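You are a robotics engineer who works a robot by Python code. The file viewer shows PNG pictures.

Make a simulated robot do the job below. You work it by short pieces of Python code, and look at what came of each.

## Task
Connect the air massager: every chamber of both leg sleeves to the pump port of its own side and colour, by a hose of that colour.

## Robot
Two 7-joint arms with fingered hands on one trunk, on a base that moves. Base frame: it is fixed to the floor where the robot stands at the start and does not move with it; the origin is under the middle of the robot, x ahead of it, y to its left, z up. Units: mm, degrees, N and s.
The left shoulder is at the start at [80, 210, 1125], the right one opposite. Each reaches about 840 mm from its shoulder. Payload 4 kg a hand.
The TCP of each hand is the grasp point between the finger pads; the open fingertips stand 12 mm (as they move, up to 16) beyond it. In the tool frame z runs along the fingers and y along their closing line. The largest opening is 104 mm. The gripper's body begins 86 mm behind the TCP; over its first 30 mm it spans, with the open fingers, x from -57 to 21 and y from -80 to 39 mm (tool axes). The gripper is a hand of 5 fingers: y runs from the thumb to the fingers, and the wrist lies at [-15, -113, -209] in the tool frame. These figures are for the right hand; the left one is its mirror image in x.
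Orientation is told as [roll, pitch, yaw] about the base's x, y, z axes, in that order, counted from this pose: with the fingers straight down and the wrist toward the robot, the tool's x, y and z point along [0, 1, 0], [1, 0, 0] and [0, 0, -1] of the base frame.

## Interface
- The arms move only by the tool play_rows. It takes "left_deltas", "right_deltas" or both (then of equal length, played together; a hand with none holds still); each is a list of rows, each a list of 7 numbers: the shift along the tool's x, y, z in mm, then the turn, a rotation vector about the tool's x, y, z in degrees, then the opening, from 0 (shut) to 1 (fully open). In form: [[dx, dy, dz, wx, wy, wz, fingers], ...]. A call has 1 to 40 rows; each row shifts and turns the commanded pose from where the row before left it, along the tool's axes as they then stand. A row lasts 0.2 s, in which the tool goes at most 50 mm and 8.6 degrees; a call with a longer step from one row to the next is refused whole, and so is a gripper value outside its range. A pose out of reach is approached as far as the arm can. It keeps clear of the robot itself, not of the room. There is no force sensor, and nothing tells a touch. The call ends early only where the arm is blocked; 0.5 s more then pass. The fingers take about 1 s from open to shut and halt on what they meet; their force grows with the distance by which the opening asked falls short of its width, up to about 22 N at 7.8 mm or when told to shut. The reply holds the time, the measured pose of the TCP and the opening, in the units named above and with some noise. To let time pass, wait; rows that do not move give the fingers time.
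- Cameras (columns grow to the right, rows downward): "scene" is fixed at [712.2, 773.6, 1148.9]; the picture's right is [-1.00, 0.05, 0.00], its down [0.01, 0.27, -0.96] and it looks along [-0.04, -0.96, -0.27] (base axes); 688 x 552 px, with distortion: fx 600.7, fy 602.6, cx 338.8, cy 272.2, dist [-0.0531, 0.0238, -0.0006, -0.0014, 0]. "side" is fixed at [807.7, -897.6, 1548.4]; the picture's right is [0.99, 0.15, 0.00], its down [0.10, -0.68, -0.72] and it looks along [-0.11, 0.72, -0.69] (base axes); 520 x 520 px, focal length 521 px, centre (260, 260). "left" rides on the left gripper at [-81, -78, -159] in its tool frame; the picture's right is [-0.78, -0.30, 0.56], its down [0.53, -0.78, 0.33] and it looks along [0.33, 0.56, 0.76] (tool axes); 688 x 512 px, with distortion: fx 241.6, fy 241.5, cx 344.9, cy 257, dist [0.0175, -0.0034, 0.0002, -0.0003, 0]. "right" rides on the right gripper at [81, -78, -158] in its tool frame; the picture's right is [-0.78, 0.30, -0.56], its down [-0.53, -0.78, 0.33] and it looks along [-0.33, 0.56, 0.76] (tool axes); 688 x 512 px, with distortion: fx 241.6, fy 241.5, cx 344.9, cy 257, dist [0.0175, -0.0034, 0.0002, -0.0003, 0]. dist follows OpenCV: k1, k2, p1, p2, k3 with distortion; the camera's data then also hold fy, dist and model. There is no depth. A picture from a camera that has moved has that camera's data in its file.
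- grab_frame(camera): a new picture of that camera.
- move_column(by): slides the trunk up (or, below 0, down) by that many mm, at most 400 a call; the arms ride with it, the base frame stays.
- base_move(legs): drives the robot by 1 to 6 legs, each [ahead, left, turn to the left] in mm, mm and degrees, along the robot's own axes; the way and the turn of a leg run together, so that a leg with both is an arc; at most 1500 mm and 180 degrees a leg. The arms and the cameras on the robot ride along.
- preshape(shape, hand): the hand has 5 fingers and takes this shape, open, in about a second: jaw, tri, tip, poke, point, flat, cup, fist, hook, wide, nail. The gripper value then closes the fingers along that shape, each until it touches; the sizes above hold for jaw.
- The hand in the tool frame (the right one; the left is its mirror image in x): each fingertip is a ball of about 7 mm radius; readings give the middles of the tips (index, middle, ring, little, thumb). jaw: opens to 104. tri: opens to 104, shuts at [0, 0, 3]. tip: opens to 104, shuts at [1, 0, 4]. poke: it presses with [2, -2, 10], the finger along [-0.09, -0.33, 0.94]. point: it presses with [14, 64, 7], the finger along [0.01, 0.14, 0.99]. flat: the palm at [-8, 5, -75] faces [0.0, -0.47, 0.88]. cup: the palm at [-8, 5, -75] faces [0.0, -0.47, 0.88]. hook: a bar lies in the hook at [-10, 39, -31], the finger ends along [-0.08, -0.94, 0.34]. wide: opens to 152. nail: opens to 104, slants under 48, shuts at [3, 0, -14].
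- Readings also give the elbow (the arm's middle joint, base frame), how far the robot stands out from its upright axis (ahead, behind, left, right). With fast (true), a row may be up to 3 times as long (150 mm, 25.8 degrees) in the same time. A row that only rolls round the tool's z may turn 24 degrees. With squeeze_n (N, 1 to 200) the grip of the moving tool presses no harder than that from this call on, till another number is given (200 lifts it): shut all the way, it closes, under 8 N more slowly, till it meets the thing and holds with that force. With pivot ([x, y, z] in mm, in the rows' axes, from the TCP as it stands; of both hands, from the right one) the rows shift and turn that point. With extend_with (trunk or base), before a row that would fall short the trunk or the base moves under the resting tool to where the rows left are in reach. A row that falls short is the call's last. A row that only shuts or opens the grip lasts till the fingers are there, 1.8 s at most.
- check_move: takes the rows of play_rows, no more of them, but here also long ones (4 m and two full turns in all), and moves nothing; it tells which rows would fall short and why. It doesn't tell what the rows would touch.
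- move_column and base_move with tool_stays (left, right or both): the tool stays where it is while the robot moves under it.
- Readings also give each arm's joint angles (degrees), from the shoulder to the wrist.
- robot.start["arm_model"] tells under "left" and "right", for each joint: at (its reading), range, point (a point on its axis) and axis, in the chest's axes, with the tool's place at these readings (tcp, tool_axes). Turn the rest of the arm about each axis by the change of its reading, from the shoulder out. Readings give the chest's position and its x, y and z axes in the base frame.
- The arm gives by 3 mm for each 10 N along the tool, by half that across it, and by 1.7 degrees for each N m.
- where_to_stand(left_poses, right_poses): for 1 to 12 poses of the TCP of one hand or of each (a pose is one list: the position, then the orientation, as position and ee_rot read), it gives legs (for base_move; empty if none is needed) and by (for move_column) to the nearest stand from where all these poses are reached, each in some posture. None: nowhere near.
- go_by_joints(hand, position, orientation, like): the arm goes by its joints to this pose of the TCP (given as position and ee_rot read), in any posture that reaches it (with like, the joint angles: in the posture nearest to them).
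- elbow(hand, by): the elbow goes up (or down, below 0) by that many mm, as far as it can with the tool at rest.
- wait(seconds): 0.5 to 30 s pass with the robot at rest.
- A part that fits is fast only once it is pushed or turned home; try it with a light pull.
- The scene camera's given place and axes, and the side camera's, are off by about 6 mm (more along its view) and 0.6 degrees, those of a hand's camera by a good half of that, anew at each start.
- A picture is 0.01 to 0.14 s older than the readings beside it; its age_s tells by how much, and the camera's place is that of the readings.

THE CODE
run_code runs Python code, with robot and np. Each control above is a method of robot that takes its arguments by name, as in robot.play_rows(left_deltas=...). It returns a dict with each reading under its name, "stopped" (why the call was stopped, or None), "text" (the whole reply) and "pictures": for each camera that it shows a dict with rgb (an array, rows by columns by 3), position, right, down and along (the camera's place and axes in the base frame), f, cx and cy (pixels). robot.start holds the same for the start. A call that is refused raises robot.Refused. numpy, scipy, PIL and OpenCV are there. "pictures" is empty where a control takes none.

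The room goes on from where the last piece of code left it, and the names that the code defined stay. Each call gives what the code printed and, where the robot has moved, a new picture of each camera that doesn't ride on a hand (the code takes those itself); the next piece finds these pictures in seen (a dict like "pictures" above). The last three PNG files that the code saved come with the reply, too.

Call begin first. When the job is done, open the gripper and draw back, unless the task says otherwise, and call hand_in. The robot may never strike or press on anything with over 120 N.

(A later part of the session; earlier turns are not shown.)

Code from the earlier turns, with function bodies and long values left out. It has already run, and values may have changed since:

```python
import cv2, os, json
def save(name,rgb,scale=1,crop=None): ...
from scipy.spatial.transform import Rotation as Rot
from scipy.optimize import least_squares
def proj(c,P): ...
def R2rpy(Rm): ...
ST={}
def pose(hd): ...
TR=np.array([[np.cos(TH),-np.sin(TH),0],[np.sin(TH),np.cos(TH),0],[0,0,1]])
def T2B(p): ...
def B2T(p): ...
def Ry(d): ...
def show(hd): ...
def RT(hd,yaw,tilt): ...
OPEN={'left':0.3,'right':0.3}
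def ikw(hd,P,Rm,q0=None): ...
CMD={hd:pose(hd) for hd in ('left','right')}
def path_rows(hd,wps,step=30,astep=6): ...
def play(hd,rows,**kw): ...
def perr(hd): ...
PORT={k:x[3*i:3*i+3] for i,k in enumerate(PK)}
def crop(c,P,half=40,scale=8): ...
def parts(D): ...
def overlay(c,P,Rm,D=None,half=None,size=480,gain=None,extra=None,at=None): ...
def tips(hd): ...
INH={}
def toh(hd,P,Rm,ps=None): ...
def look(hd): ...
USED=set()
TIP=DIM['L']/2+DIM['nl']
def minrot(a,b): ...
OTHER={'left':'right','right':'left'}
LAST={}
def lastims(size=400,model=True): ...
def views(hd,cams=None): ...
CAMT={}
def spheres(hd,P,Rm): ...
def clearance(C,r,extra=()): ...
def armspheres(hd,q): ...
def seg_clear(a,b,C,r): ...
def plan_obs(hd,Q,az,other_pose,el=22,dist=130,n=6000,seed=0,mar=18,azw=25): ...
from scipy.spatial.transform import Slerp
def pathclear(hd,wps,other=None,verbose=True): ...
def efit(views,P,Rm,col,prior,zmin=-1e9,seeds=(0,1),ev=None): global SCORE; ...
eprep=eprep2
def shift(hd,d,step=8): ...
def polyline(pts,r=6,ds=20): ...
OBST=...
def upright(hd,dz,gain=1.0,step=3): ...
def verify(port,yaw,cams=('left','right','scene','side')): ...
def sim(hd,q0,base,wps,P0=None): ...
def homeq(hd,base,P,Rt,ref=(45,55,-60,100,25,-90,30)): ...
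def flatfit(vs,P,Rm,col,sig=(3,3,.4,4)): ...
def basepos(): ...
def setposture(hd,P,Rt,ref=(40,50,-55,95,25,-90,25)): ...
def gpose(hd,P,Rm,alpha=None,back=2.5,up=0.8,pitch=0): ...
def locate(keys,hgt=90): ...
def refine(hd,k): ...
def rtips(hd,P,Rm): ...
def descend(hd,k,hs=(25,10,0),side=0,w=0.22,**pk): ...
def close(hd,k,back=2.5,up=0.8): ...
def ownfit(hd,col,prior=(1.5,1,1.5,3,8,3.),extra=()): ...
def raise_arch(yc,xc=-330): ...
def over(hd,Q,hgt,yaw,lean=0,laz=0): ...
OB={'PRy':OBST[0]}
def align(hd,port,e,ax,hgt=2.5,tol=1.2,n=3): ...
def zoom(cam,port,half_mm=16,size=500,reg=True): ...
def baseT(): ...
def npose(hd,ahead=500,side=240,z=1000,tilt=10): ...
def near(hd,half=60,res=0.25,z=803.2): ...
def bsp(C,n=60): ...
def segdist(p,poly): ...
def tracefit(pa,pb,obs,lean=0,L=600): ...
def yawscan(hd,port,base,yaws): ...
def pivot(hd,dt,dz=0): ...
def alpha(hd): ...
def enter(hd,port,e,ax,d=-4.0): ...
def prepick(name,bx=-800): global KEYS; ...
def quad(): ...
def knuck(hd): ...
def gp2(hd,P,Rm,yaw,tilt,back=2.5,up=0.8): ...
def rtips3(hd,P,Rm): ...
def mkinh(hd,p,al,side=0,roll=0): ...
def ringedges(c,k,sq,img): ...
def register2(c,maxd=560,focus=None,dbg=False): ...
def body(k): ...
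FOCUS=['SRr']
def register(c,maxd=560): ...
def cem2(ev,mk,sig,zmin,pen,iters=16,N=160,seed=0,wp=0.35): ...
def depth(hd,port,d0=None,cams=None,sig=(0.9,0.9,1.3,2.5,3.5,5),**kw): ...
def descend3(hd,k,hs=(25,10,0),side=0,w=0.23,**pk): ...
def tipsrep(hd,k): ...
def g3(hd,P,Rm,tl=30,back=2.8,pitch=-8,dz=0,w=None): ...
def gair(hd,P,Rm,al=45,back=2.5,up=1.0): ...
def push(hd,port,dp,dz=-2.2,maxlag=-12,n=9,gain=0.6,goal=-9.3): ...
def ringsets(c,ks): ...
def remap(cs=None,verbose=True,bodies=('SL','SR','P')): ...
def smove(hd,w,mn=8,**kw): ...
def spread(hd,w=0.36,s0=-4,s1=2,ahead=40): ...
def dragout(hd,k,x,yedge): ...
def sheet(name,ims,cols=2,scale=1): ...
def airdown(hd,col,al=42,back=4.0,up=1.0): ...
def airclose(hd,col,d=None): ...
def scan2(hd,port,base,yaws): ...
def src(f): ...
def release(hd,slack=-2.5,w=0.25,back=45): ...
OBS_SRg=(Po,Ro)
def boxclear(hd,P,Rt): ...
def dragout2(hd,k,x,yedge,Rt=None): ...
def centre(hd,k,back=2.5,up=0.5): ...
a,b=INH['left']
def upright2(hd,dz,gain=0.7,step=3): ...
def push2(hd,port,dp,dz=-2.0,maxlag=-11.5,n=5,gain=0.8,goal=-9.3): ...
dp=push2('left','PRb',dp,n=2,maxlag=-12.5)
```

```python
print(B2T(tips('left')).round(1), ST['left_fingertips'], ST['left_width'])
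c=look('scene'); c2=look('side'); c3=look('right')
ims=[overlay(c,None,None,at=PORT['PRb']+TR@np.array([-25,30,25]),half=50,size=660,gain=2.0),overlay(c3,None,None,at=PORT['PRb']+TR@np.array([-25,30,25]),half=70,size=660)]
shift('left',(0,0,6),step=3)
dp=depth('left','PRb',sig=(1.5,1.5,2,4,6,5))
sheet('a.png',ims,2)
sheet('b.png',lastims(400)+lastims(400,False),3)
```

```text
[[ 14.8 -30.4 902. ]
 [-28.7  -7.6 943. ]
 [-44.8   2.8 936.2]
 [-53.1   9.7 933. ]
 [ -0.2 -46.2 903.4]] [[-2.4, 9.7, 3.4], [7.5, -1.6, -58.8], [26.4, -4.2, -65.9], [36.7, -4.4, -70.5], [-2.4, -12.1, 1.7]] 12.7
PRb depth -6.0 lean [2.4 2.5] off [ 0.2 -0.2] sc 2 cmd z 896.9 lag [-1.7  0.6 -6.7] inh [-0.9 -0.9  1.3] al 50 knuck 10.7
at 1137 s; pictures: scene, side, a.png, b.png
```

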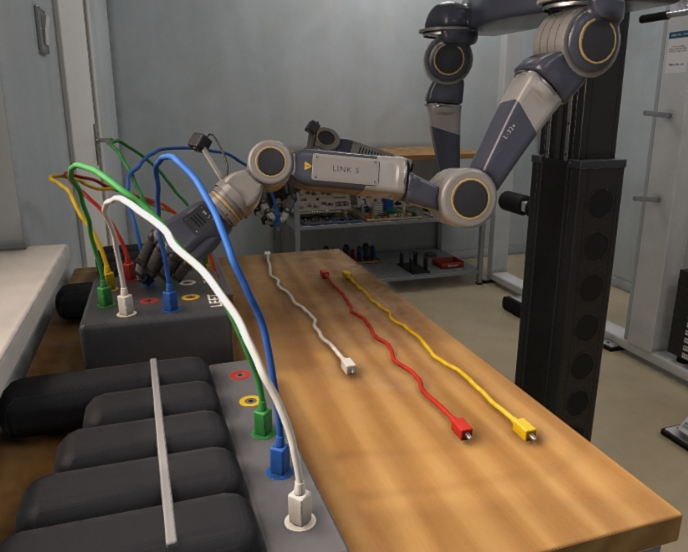

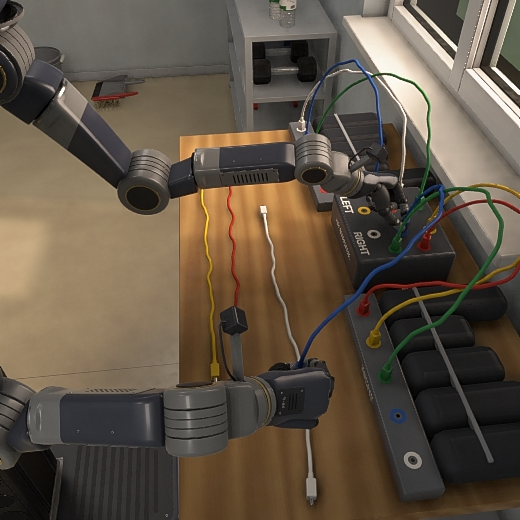

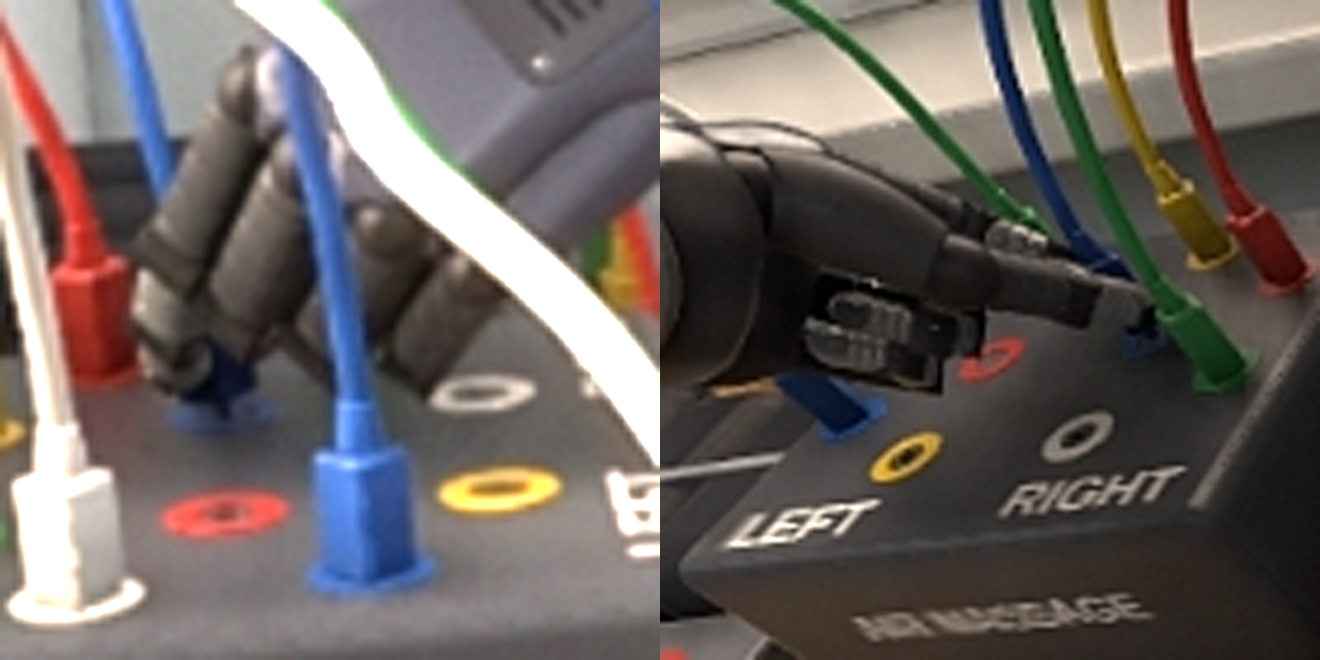

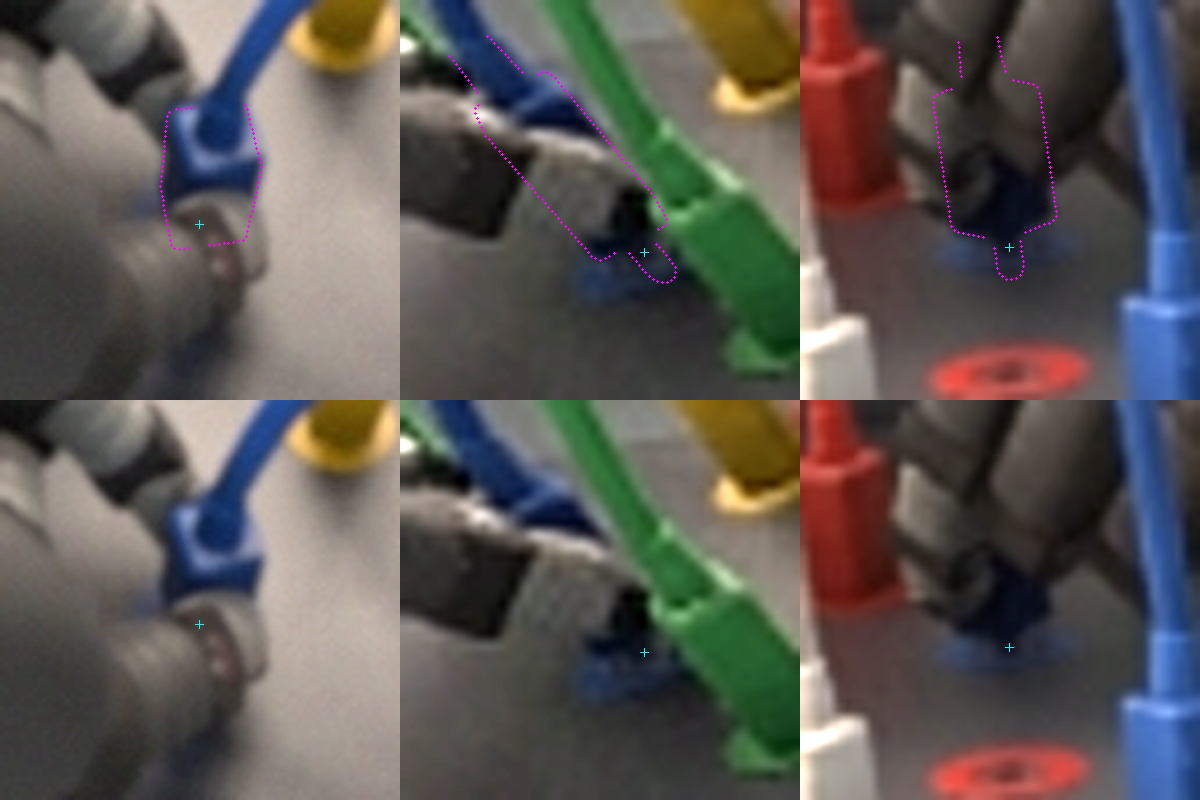

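```python
def wiggle(hd,offs,dz=0,drop=2.2):
    P0=CMD[hd][0].copy(); z0=pose(hd)[0][2]
    for o in offs:
        shift(hd,P0+TR@np.array([o[0],o[1],dz])-CMD[hd][0],step=3)
        z=pose(hd)[0][2]; print(o,'z %.1f'%(z-z0),'lag',(perr(hd)[0]@TR).round(1))
        if z<z0-drop: return True
    return False
upright2('left',-3.5,0.8)
print(perr('left')[0]@TR)
wiggle('left',[(-1.2,-1.2),(-2.2,0),(-1,1.5),(1.2,1),(1.2,-1.5),(0,0)])
dp=depth('left','PRb',sig=(1.5,1.5,2.5,4,6,5))
sheet('b.png',lastims(400)+lastims(400,False),3)
```

```text
[-1.57  0.77 -9.46]
(-1.2, -1.2) z 0.5 lag [ -1.2  -0.3 -10. ]
(-2.2, 0) z -2.2 lag [-2.5  1.6 -7.3]
(-1, 1.5) z -2.7 lag [-1.7  2.9 -6.8]
PRb depth -10.4 lean [-2.5  4.7] off [ 0.3 -0.1] sc 5 cmd z 893.4 lag [-1.7  2.9 -6.8] inh [-0.1  0.4  2.2] al 55 knuck 7.9
at 1140 s; pictures: scene, side, b.png
```

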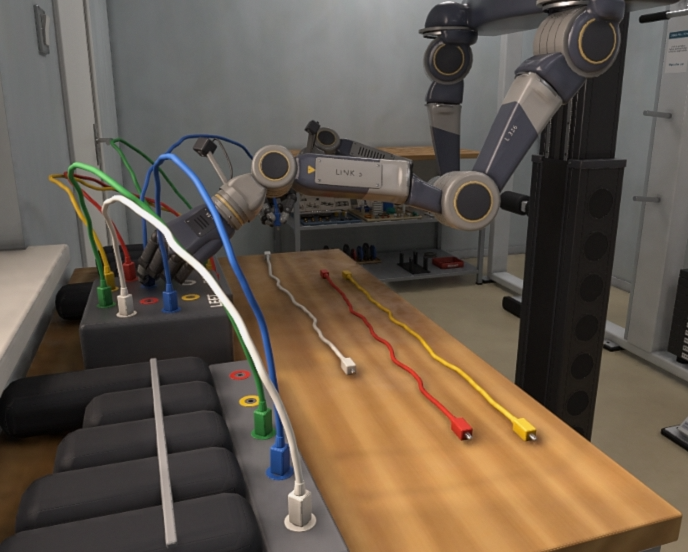

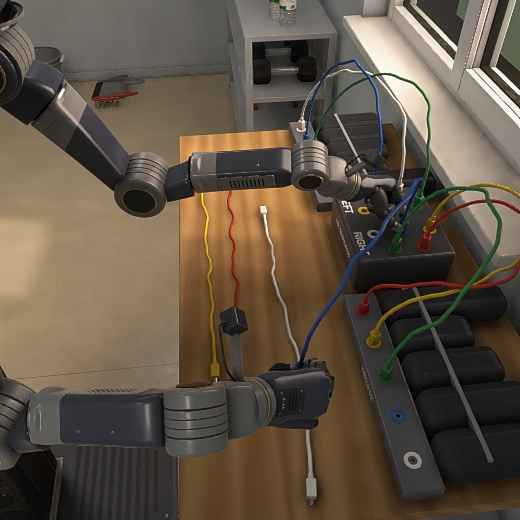

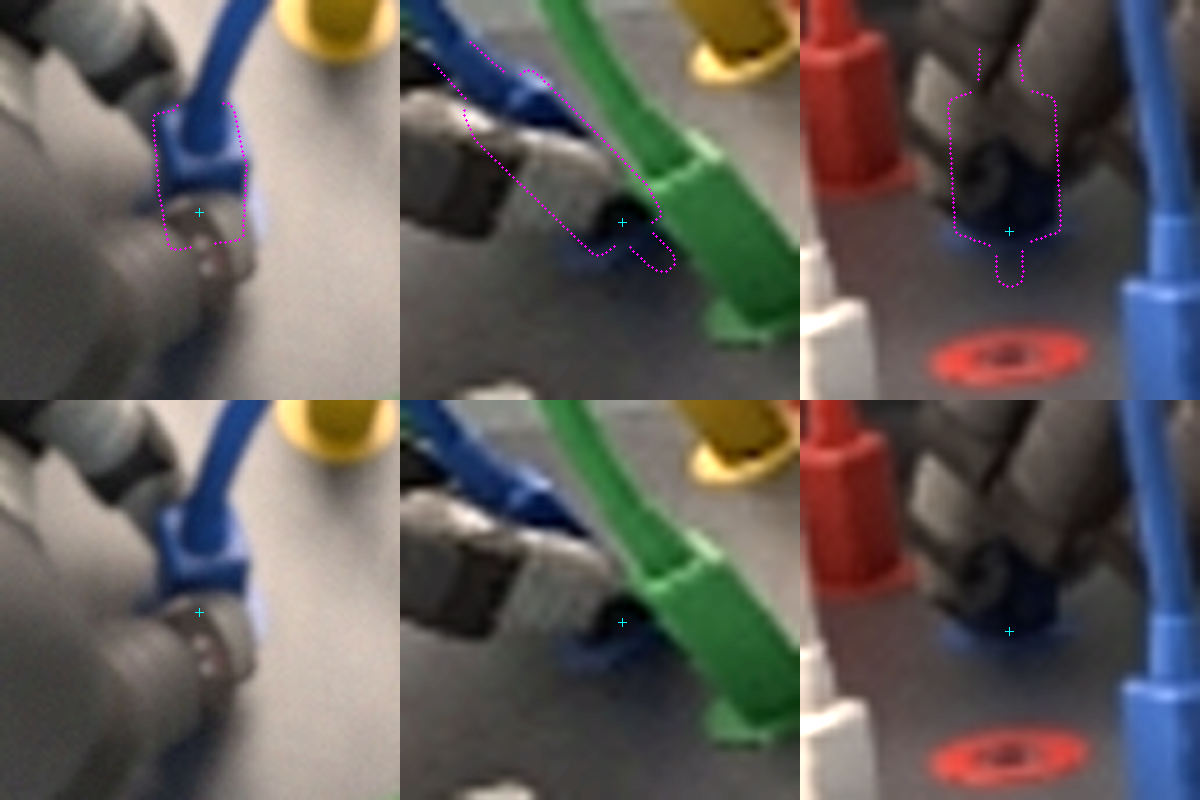

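```python
shift('left',TR@np.array([0.8,-2.0,-2.0]),step=3); print(perr('left')[0]@TR)
smove('right',[over('right',T2B((-215,-375,890)),0,-20,6,-20)],step=12,astep=3)
release('left',w=0.22)
USED.add('PRb')
ims=verify('PRb',50)
ims+= [zoom(n,'PRb',half_mm=22,size=330) for n in ('left','right','scene')]
sheet('a.png',ims,4)
```

```text
[-1.24 -0.07 -7.56]
 clearance (94, 5, array([-231., -364.,  917.])) joint margin 43 q2min 7 q end [ 24.  10.  -4. 101.  37. -72.  22.]
 clearance (22, 1, array([-19., -19., 922.])) joint margin 60 q2min 36 q end [  1.  36. -11.  70. -11. -55.  73.]
PRb depth -10.2 lean [-0.2 -0.1] sc 11
at 1148 s; pictures: scene, side, a.png
```

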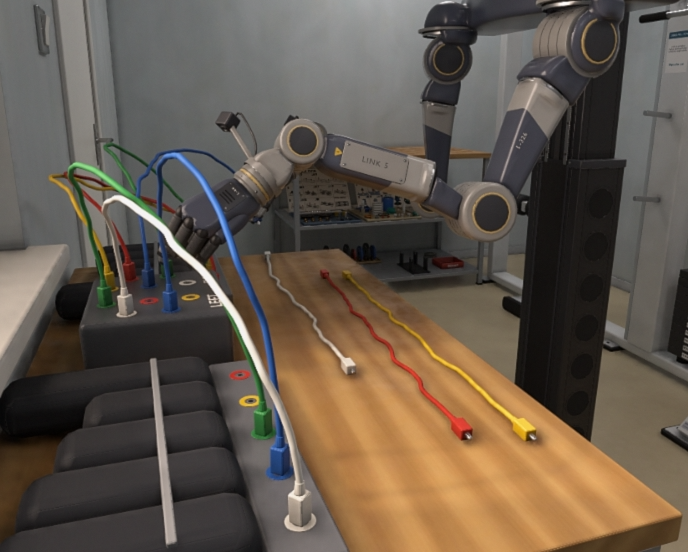

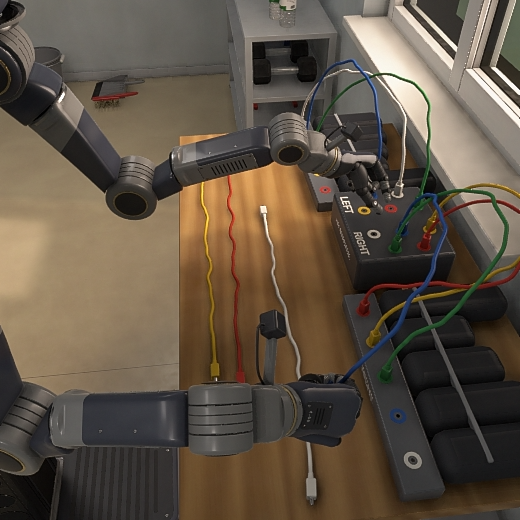

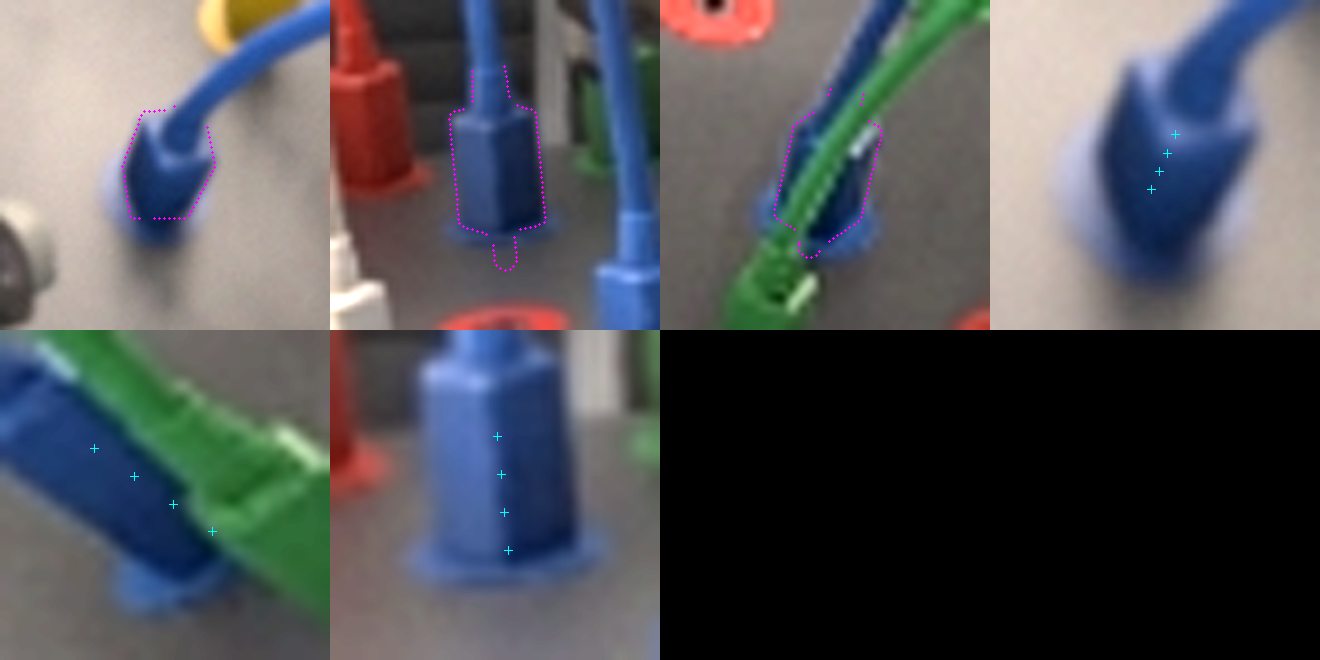

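```python
smove('left',[(T2B((-100,-10,975)),RT('left',40,-35))])
w=[over('right',T2B((-150,-390,885)),0,-42,5,-10), over('right',PORT['SRb'],30,-55,3,0)]
smove('right',w,mn=3,step=15,astep=4)
im=ownfit('right','b')
remap()
quad()
```

```text
clearance (33, 4, array([-50.,  -9., 946.])) joint margin 44 q2min 32 q end [  5.  32. -11.  88.   0. -71.  57.]
 clearance (8, 0, array([-104., -394.,  889.])) joint margin 46 q2min 10 q end [  8.  17.  -8.  87. -12. -51.  77.]
right inh [-3.   0.   6.3] al 46 side -0 lean [ 1. -2.] sc -1 w 7.0
SL 7 shift [-0.1 -0.1] turn 0.04 rad 0.07; SR 3 shift [-0.2  0.1] turn 0.10 rad 0.09; P 16 shift [-0.1  0.1] turn 0.01 rad -0.01;
at 1152 s; pictures: scene, side, a.png
```

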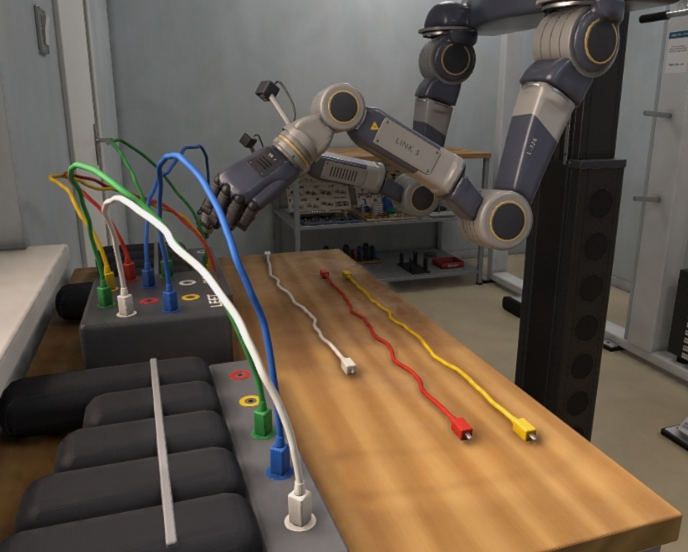

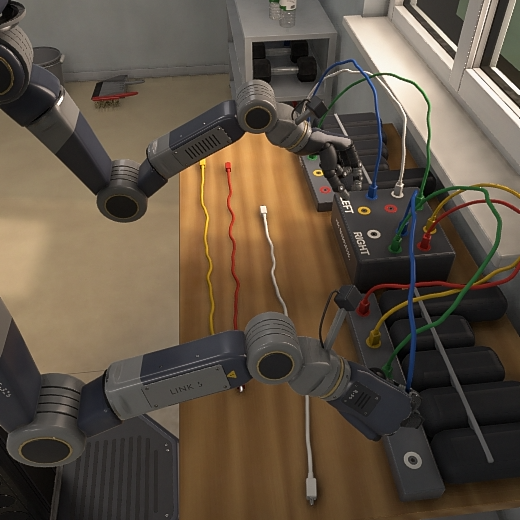

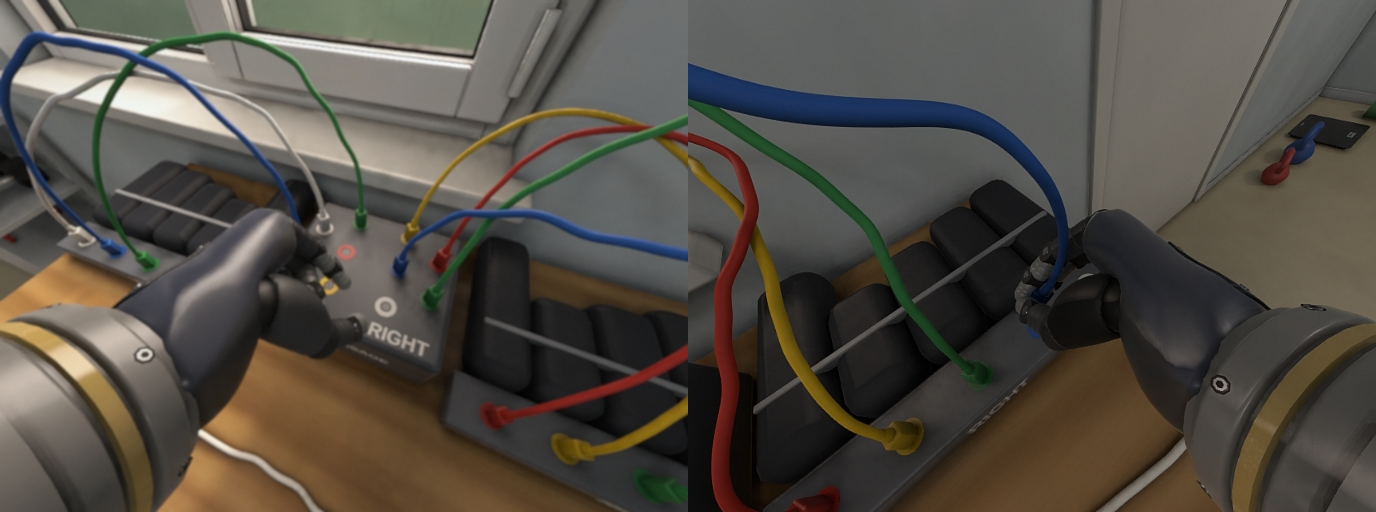

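```python
print(ST['right_fingertips'],ST['right_width'])
P=pose('right')[0]
ims=[overlay(look('right'),None,None,at=P,half=50,size=600,gain=2.2),overlay(look('side'),None,None,at=P,half=35,size=600,gain=1.6)]
sheet('a.png',ims+[cv2.resize(im[0],(600,600))],3)
```

```text
[[6.9, 2.3, 0.8], [-9.5, 11.6, 3.2], [-25.0, -4.5, -66.0], [-37.0, -4.4, -69.4], [2.6, -5.1, -1.0]] 7.0
at 1152 s; pictures: a.png
```

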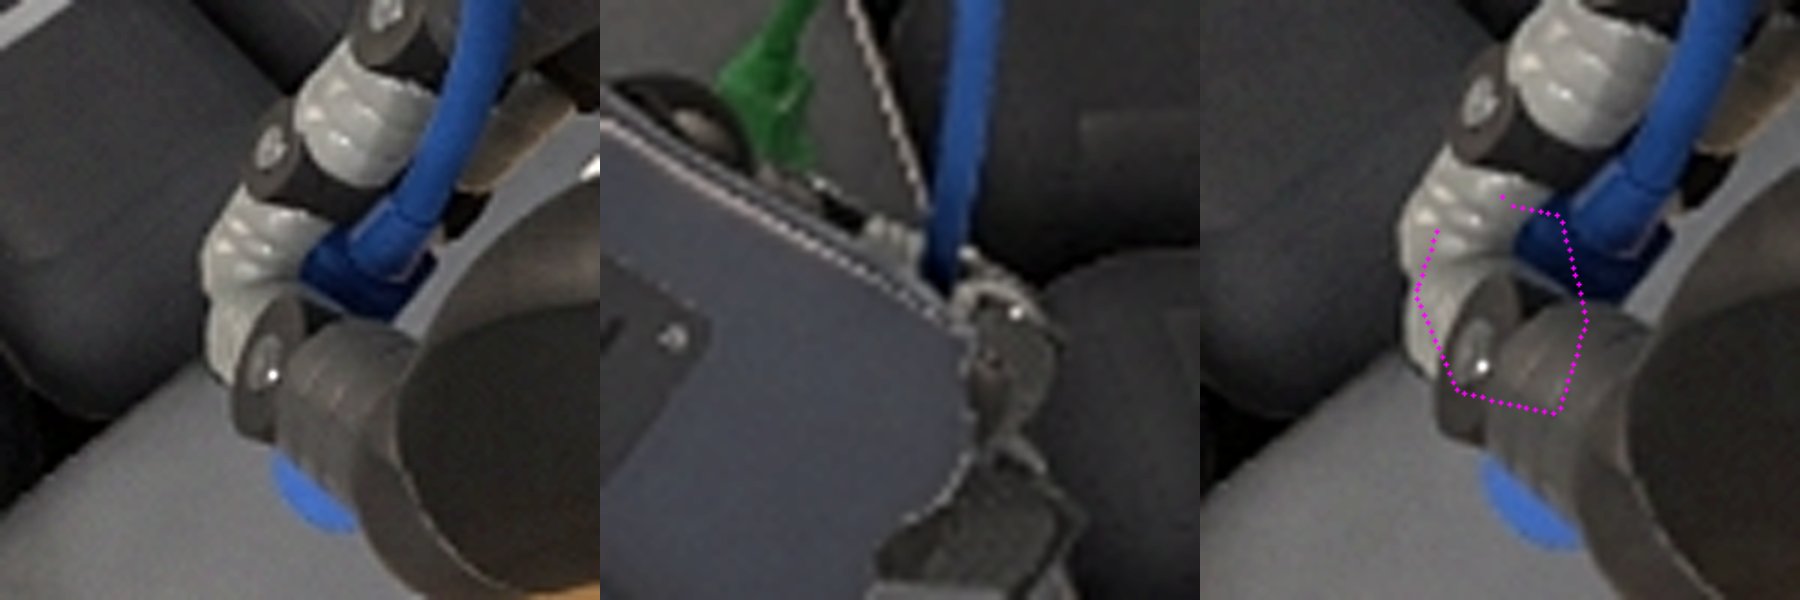

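```python
sc_=look('scene'); sd_=look('side')
obs=[(sc_,[(143,230),(140,195),(150,165),(175,150),(200,146),(207,160)]),
     (sd_,[(410,205),(417,198),(412,240),(412,290),(414,340),(410,380)])]
X=tracefit('PRb','SRb',obs,lean=0)
OB['PRb']=polyline(X,r=8)
obs=[(sc_,[(160,215),(140,180),(115,155),(108,146),(120,147),(150,168),(180,200),(203,235)]),
     (sd_,[(405,225),(420,203),(450,188),(485,192),(503,220),(495,260),(465,295),(430,325),(400,350)])]
X=tracefit('PRg','SRg',obs,lean=30); OB['PRg']=polyline(X,r=7); OBST[:]=list(OB.values())
G=[]
for az,s_ in ((118,1),(135,2)):
    G+=plan_obs('left',PORT['SRb']+[0,0,10],az,CMD['right'],el=18,dist=120,n=12000,seed=s_,mar=16,azw=15)
```

```text
cost 7.6 [[5.0, -38.0, 912.0], [7.0, -74.0, 998.0], [-5.0, -138.0, 1045.0], [-46.0, -205.0, 1067.0], [-90.0, -271.0, 1073.0], [-107.0, -330.0, 1049.0], [-102.0, -373.0, 980.0], [-103.0, -392.0, 883.0]]
cost 7.9 [[-23.0, -84.0, 912.0], [-4.0, -109.0, 1013.0], [30.0, -159.0, 1077.0], [54.0, -220.0, 1081.0], [41.0, -278.0, 1057.0], [-7.0, -318.0, 1030.0], [-55.0, -332.0, 973.0], [-100.0, -324.0, 883.0]]
obs [-104. -293.  974.] [  7. -76. -75.] (122, 18, 283, 27) [ -5.  56. -80.  14.  24.  72.  42.]
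obs [ -96. -263.  995.] [ 42. -80. -95.] (125, 17, 279, 28) [  3.  44. -56.  33.   6.  61.  27.]
obs [ -78. -286.  976.] [-13. -86. -34.] (131, 15, 234, 16) [-18.  45.  -7.  15. -19.  68.  27.]
obs [-147. -295.  979.] [-12. -74. -69.] (121, 19, 317, 43) [ -15.   48.   15.   20.  104.  -82. -114.]
obs [ -96. -292.  949.] [ 15. -74. -51.] (142, 15, 236, 22) [-34.  31.  20.  43. -39.  44.  24.]
obs [-108. -252.  983.] [-25. -82. -13.] (137, 17, 270, 30) [-29.  26.  16.  49. -31.  50.  30.]
obs [ -97. -300.  978.] [-17. -85. -35.] (133, 16, 244, 20) [-15.  44. -25.  19.  -7.  67.  29.]
obs [-122. -252.  970.] [-42. -75.   2.] (139, 18, 288, 36) [-26.  22.   8.  55. -25.  42.  34.]
at 1152 s; pictures: none, as the robot has not moved
```

```python
def evalobs(hd,P,Rm,Q,other):
    oh=OTHER[hd]; qo=ikw(oh,*other,ST[oh+'_joint angles'])[0]
    ex=[spheres(oh,*other),armspheres(oh,qo)]+[(T2B(o[0]),o[1]) for o in OBST]
    cp=P+Rm@CAMT[hd][0]; X=CAMT[hd][1]@Rm.T@(Q+[0,0,8]-cp); C,r=spheres(hd,P,Rm); d=(cp-Q)@TR
    cl=clearance(C,r,ex); q,e,m,_=ikw(hd,P,Rm,ST[hd+'_joint angles'])
    return dict(az=round(np.degrees(np.arctan2(d[1],d[0]))),el=round(np.degrees(np.arcsin(d[2]/np.linalg.norm(d)))),d=round(np.linalg.norm(d)),uv=(X[:2]/X[2]).round(2),cl=round(cl.min()),i=int(cl.argmin()),own=round(seg_clear(cp,Q+[0,0,8],C[:-2],r[:-2]).min()),q=q.round(),e=round(e,1),arm=round(clearance(*armspheres(hd,q),ex).min()))
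oth=over('right',PORT['SRb'],0,-55)
for d in ((-20,-60,0),(-40,-60,0),(-60,-70,0),(-60,-70,-15),(-80,-70,-20),(-50,-50,15),(-90,-90,-25)):
    print(d,evalobs('left',OBS_SRg[0]+TR@np.array(d,float),OBS_SRg[1],PORT['SRb'],oth), evalobs('left',OBS_SRg[0]+TR@np.array(d,float),OBS_SRg[1],PORT['SRb'],CMD['right'])['cl'])
```

```text
(-20, -60, 0) {'az': 126, 'el': 21, 'd': 261, 'uv': array([ 0.93, -0.42]), 'cl': -19, 'i': 0, 'own': 53, 'q': array([  9.,  37., -51.,  59., -14.,   8.,   9.]), 'e': np.float64(0.0), 'arm': 123} -19
(-40, -60, 0) {'az': 130, 'el': 20, 'd': 272, 'uv': array([ 0.84, -0.35]), 'cl': -20, 'i': 1, 'own': 53, 'q': array([ 12.,  34., -54.,  65., -13.,   6.,   6.]), 'e': np.float64(0.0), 'arm': 123} -20
(-60, -70, 0) {'az': 134, 'el': 20, 'd': 278, 'uv': array([ 0.76, -0.25]), 'cl': 1, 'i': 1, 'own': 53, 'q': array([ 12.,  30., -53.,  69., -16.,   3.,   6.]), 'e': np.float64(0.0), 'arm': 121} 1
(-60, -70, -15) {'az': 134, 'el': 17, 'd': 273, 'uv': array([ 0.69, -0.27]), 'cl': 1, 'i': 1, 'own': 53, 'q': array([  9.,  28., -49.,  66., -20.,   6.,   8.]), 'e': np.float64(0.0), 'arm': 108} 1
(-80, -70, -20) {'az': 137, 'el': 15, 'd': 285, 'uv': array([ 0.62, -0.23]), 'cl': 15, 'i': 1, 'own': 53, 'q': array([ 12.,  25., -51.,  70., -20.,   5.,   6.]), 'e': np.float64(0.0), 'arm': 103} 15
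(-50, -50, 15) {'az': 130, 'el': 22, 'd': 291, 'uv': array([ 0.89, -0.32]), 'cl': -1, 'i': 1, 'own': 53, 'q': array([ 19.,  35., -62.,  70.,  -3.,   2.,   0.]), 'e': np.float64(0.0), 'arm': 133} -1
(-90, -90, -25) {'az': 142, 'el': 14, 'd': 279, 'uv': array([ 0.55, -0.15]), 'cl': 26, 'i': 1, 'own': 53, 'q': array([  2.,  22., -39.,  70., -32.,   5.,  12.]), 'e': np.float64(0.0), 'arm': 98} 26
at 1152 s; pictures: none, as the robot has not moved
```

```python
Po,Ro=G[4][:2]
print(evalobs('left',Po,Ro,PORT['SRb'],oth))
print(B2T(spheres('right',*CMD['right'])[0][-2:]).round(),B2T(spheres('left',Po,Ro)[0]).round().tolist())
Rm=Slerp([0,1],Rot.from_matrix([CMD['left'][1],Ro]))
back=Po-Ro[:,2]*70
print(B2T(back))
w=[(T2B((-150,-70,1000)),Rm(0.4).as_matrix()),(T2B((-140,-170,975)),Rm(0.9).as_matrix()),(back,Ro),(Po,Ro)]
for i in range(4): pathclear('left',w[:i+1])
```

```text
{'az': 142, 'el': 19, 'd': 241, 'uv': array([0.83, 0.46]), 'cl': 22, 'i': 1, 'own': 53, 'q': array([-34.,  31.,  20.,  43., -39.,  44.,  24.]), 'e': np.float64(0.0), 'arm': 39}
[[-194. -364. 1067.]
 [-224. -377. 1045.]] [[-93.0, -295.0, 966.0], [-99.0, -288.0, 932.0], [-129.0, -265.0, 924.0], [-119.0, -281.0, 989.0], [-112.0, -257.0, 985.0], [-111.0, -230.0, 981.0], [-163.0, -240.0, 922.0], [-155.0, -252.0, 991.0], [-137.0, -217.0, 988.0], [-172.0, -218.0, 963.0], [-202.0, -192.0, 932.0], [-227.0, -173.0, 917.0], [-270.0, -139.0, 896.0], [-288.0, -248.0, 907.0], [-272.0, -213.0, 906.0]]
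[-150.62 -252.48  967.13]
 clearance (82, 0, array([-108.,  -20.,  979.])) joint margin 43 q2min 9 q end [  8.   9. -18. 104.  -1. -34.  36.]
 clearance (57, 1, array([-140., -170.,  975.])) joint margin 43 q2min 6 q end [ 44.  34. -91.  76.  46.  31.  -9.]
 clearance (50, 1, array([-145., -211.,  971.])) joint margin 43 q2min 6 q end [ 25.  34. -84.  66.  45.  39. -15.]
 clearance (22, 1, array([ -96., -292.,  949.])) joint margin 41 q2min 6 q end [  3.  42. -75.  43.  51.  47.  -9.]
at 1152 s; pictures: none, as the robot has not moved
```

```python
smove('left',w[:2],step=20,astep=5); show('left')
smove('left',w[2:],step=15,astep=5); show('left')
FOCUS[0]='SRb'; LAST['cams']=('right','left')
vs=views('right')
P=pose('right')[0]
sheet('a.png',[overlay(c,None,None,at=P-[0,0,5],size=600,half=50) for c in vs],2)
save('b.png',vs[1]['rgb'])
```

```text
clearance (57, 1, array([-140., -170.,  975.])) joint margin 43 q2min 6 q end [ 44.  34. -91.  76.  46.  31.  -9.]
left T [-142.41 -170.44  973.6 ] rpy [ -9.3 -70.4  -9. ] w 22.7 q [ 45.  36. -95.  76.  50.  32. -10.] elb [-557.  163.  994.]
 clearance (22, 1, array([ -96., -292.,  949.])) joint margin 41 q2min 35 q end [  3.  43. -78.  43.  54.  48. -10.]
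left T [ -95.56 -290.97  947.3 ] rpy [ 15.3 -74.3 -36.5] w 22.7 q [  4.  43. -77.  43.  53.  48. -10.] elb [-468.   58. 1012.]
at 1159 s; pictures: scene, side, a.png, b.png
```

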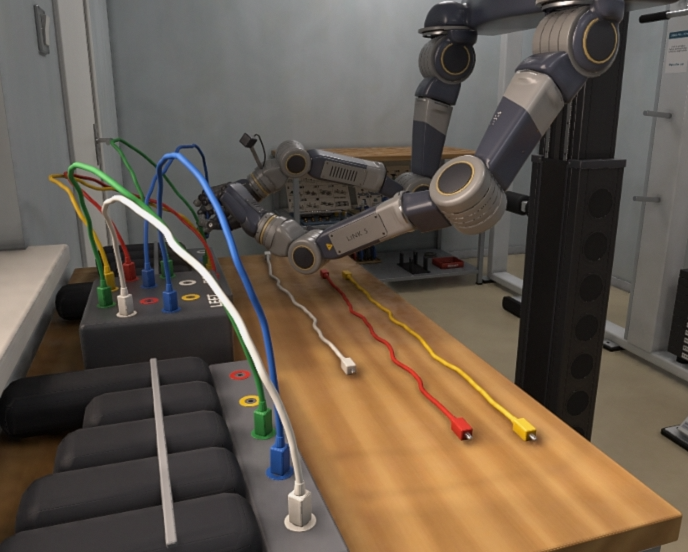

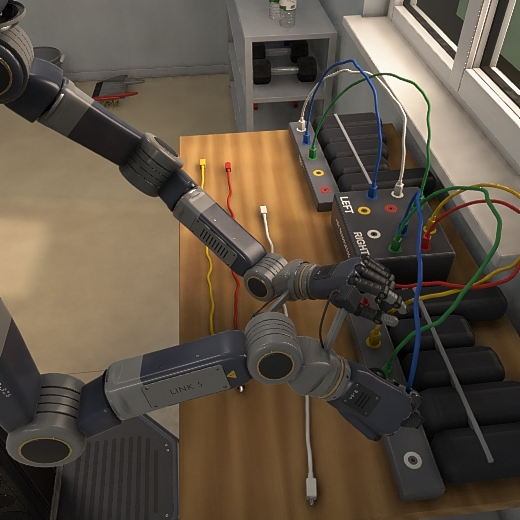

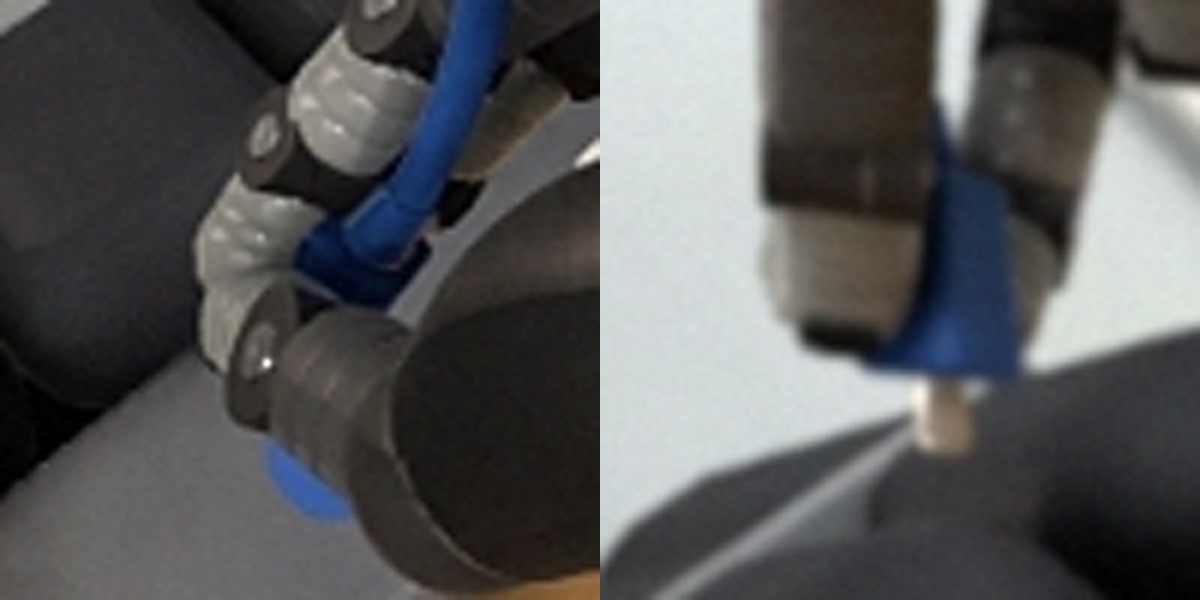

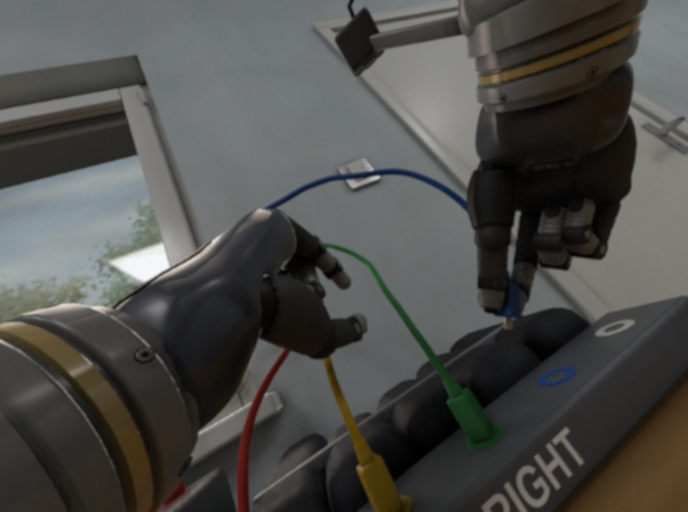

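```python
ps=next((c.get('true') for c in vs if c['hand']=='right'),None) or pose('right')
ev=None; res=[]
for al in (65,80,95):
    for sd2 in (-10,10):
        for rl in (0,40):
            a,b=mkinh('right',(-6,1,0),al,sd2,rl); P,Rm=ps[0]+ps[1]@a,ps[1]@b
            ev=ev or [eprep(c,P,'b') for c in vs]
            P2,R2=efit(vs,P,Rm,'b',(4,4,4,10,10,20),seeds=(0,),ev=ev); res.append((LAST['score'],al,sd2,rl,P2,R2))
res.sort(key=lambda a:-a[0])
for r in res[:6]:
    a,b=toh('right',r[4],r[5],ps); n=b[:,2]; print('%.1f'%r[0],r[1:4],a.round(1),'al %.0f side %.0f'%(np.degrees(np.arctan2(n[2],-n[0])),np.degrees(np.arcsin(n[1]))),b[:,1].round(2))
sheet('a.png',[overlay(c,r[4],r[5],size=440) for r in res[:3] for c in vs],2)
```

```text
3.9 (80, -10, 0) [-5.   8.4 -1.1] al 78 side -10 [-0.02  0.98  0.18]
3.6 (65, -10, 0) [-4.4  5.8 -1.4] al 74 side -13 [-0.12  0.97  0.2 ]
3.2 (65, -10, 40) [-4.2  6.8 -1.1] al 75 side -10 [-0.87  0.48 -0.15]
2.5 (95, -10, 0) [-4.3  6.3 -1.4] al 75 side -10 [-0.09  0.98  0.15]
2.3 (80, -10, 40) [-3.9  2.8 -2.5] al 74 side -4 [-0.32  0.95 -0.02]
2.2 (80, 10, 0) [-3.9  3.4 -2.4] al 74 side -1 [-0.3   0.95 -0.06]
at 1159 s; pictures: a.png
```

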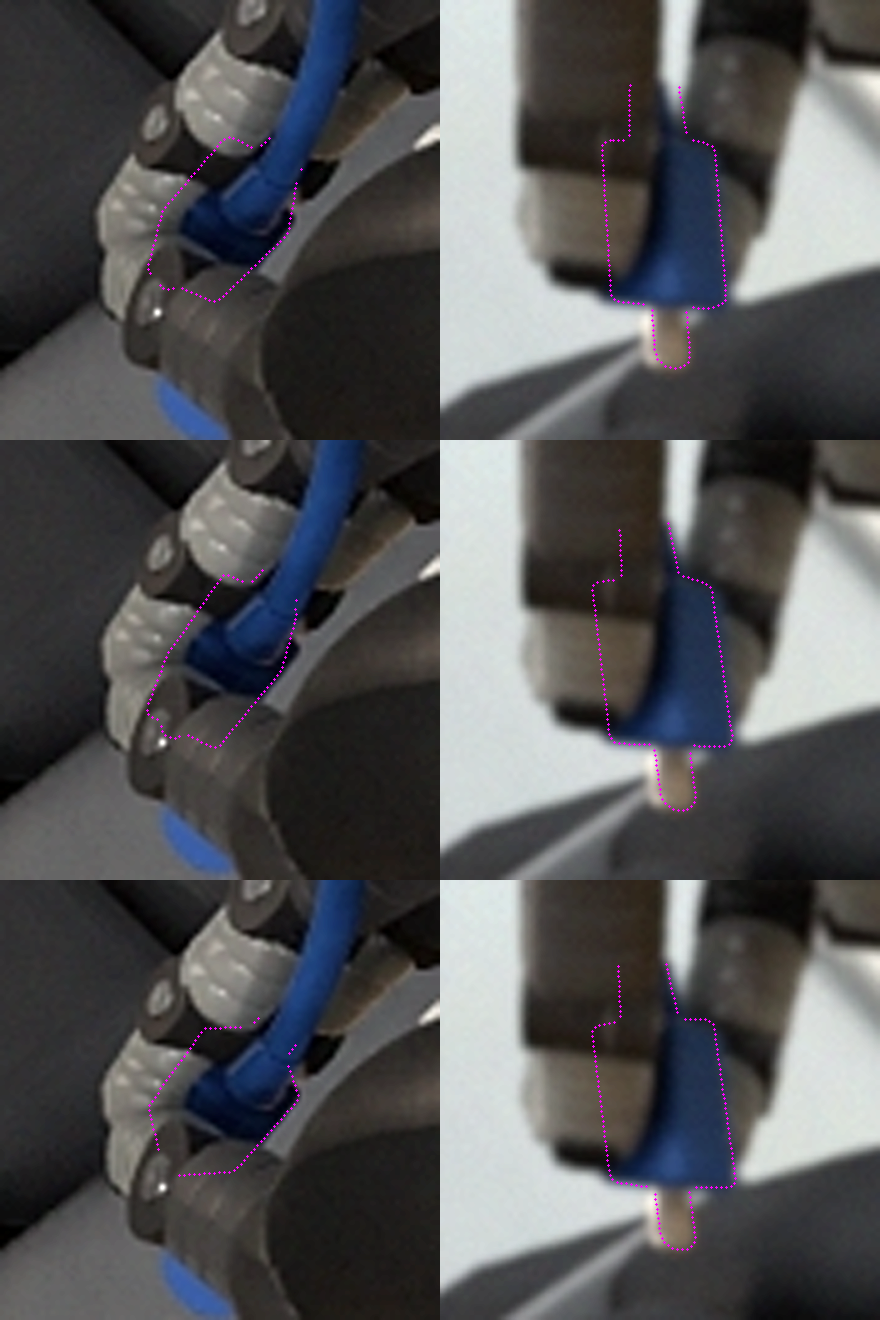

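```python
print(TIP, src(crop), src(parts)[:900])
P=pose('right')[0]-[0,0,5]
def unz(c,at,half,size,p):
    s=size/(2*half); im,o=crop(c,at,half,s); return (np.array(p,float)+0.5)/s-0.5+o
def axisfit(pts,P0,n0):
    def res(u):
        n=u[3:]/np.linalg.norm(u[3:]); r=[np.linalg.norm(u[3:])-1]
        for c,uv,s_,w_ in pts: r+=list((proj(c,u[:3]+s_*n)[0]-uv)*w_)
        return np.array(r)
    o=least_squares(res,np.r_[P0,n0]); print('res',o.fun.round(1)); return o.x[:3],o.x[3:]/np.linalg.norm(o.x[3:])
U=lambda i,p:unz(vs[i],P,50,600,p)
pts=[(vs[0],U(0,(368,248)),-13,1),(vs[0],U(0,(405,203)),-21,0.7),(vs[1],U(1,(345,455)),TIP,1),(vs[1],U(1,(341,377)),13,1),(vs[1],U(1,(335,165)),-13,0.3)]
Pc,n=axisfit(pts,res[0][4],res[0][5][:,2])
a=ps[1].T@(Pc-ps[0]); nn=ps[1].T@n; print(a.round(1),'al %.0f side %.0f'%(np.degrees(np.arctan2(nn[2],-nn[0])),np.degrees(np.arcsin(nn[1]))),n@TR)
ims=[]
for rl in (0,25,50,-25):
    aa,b=mkinh('right',a,np.degrees(np.arctan2(nn[2],-nn[0])),np.degrees(np.arcsin(nn[1])),rl)
    ims+=[overlay(c,Pc,ps[1]@b,size=330) for c in vs]
sheet('a.png',ims,4)
```

```text
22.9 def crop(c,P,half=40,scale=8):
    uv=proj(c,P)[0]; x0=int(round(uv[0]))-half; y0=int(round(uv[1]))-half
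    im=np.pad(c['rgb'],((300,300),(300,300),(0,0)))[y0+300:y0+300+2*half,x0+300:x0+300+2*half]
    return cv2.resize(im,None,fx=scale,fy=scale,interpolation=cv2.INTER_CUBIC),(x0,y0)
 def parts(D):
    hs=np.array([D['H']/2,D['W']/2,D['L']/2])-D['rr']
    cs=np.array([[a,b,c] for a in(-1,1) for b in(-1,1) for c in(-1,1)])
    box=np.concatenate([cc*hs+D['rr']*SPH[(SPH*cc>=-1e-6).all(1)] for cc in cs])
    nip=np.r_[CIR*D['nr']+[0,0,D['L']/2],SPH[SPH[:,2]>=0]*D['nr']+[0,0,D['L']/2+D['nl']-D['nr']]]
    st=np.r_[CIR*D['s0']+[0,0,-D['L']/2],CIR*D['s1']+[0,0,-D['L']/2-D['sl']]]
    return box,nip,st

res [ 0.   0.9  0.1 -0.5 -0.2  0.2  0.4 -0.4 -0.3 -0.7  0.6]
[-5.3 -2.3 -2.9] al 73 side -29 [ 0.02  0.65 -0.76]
at 1159 s; pictures: a.png
```

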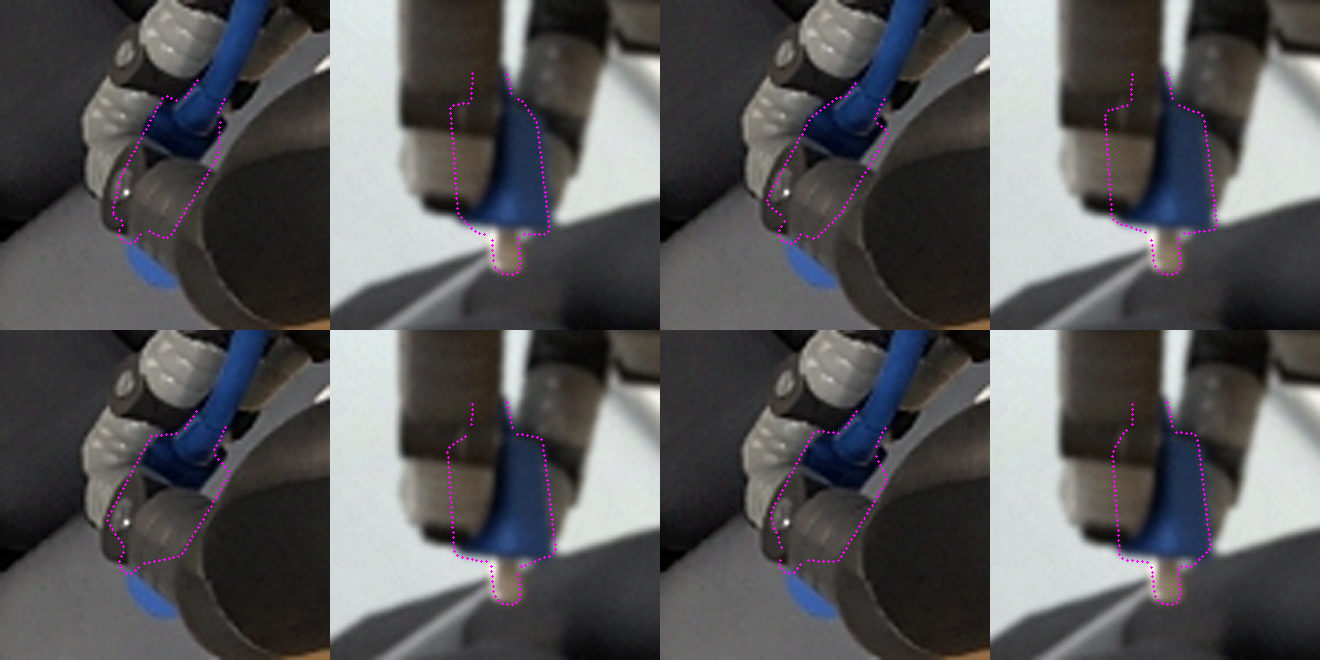

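```python
res=[]
for sd2 in (-20,-10,0):
    for rl in (0,25):
        a,b=mkinh('right',(-5,0.5,-2.5),74,sd2,rl); P0,Rm=ps[0]+ps[1]@a,ps[1]@b
        P2,R2=efit(vs,P0,Rm,'b',(1.5,1.5,1.5,4,4,12),seeds=(0,),ev=ev); res.append((LAST['score'],sd2,rl,P2,R2))
res.sort(key=lambda a:-a[0])
for r in res[:6]:
    a,b=toh('right',r[3],r[4],ps); n=b[:,2]; print('%.1f'%r[0],r[1:3],a.round(1),'al %.0f side %.0f'%(np.degrees(np.arctan2(n[2],-n[0])),np.degrees(np.arcsin(n[1]))),b[:,1].round(2))
sheet('a.png',[overlay(c,r[3],r[4],size=330) for r in res[:4] for c in vs],4)
INH['right']=mkinh('right',(-5,1,-2.5),74,-12,15)
ob=OB.pop('PRb'); OBST[:]=list(OB.values())
yawscan('right','SRb',baseT(),[-90,-75,-60,-45,-30])
for yw in (-75,-60,-45,-30):
    C,r=spheres('right',*over('right',PORT['SRb'],-10,yw)); print(yw,B2T(C[[3,12,13]]).round().tolist())
OB['PRb']=ob; OBST[:]=list(OB.values())
```

```text
3.1 (-10, 25) [-3.9  1.1 -3.4] al 72 side -9 [-0.34  0.94  0.04]
2.4 (-10, 0) [-3.9  1.1 -3.4] al 72 side -9 [-0.34  0.94  0.05]
2.2 (0, 25) [-3.8  1.5 -3. ] al 73 side -4 [-0.37  0.93 -0.04]
2.2 (-20, 25) [-4.4  0.3 -3.2] al 72 side -17 [-0.33  0.92  0.2 ]
1.8 (-20, 0) [-5.   0.3 -3.3] al 73 side -19 [-0.14  0.94  0.3 ]
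1.5 (0, 0) [-3.9  2.6 -2.5] al 74 side -3 [-0.3   0.95 -0.03]
  SRb -90 hose -0 (PRg,6) box 10 (3) ik err 0.0 margin 31 [-21.  45.  13.  41. -60. -84. 111.]
  SRb -75 hose 15 (PRg,2) box 4 (3) ik err 0.0 margin 38 [-17.  35.   3.  56. -51. -77.  97.]
  SRb -60 hose 25 (PRg,2) box -1 (3) ik err 0.0 margin 47 [ -8.  28.  -6.  67. -41. -68.  83.]
  SRb -45 hose 36 (PRg,2) box -5 (3) ik err 0.0 margin 58 [  1.  23. -12.  74. -30. -57.  66.]
  SRb -30 hose 41 (PRg,1) box -8 (3) ik err 0.0 margin 66 [ 10.  21. -15.  77. -12. -49.  43.]
-75 [[-97.0, -415.0, 881.0], [-213.0, -268.0, 1010.0], [-102.0, -267.0, 1001.0]]
-60 [[-92.0, -413.0, 881.0], [-242.0, -301.0, 1010.0], [-134.0, -271.0, 1001.0]]
-45 [[-87.0, -409.0, 881.0], [-261.0, -339.0, 1010.0], [-164.0, -283.0, 1001.0]]
-30 [[-83.0, -404.0, 881.0], [-269.0, -382.0, 1010.0], [-191.0, -303.0, 1001.0]]
at 1159 s; pictures: a.png
```

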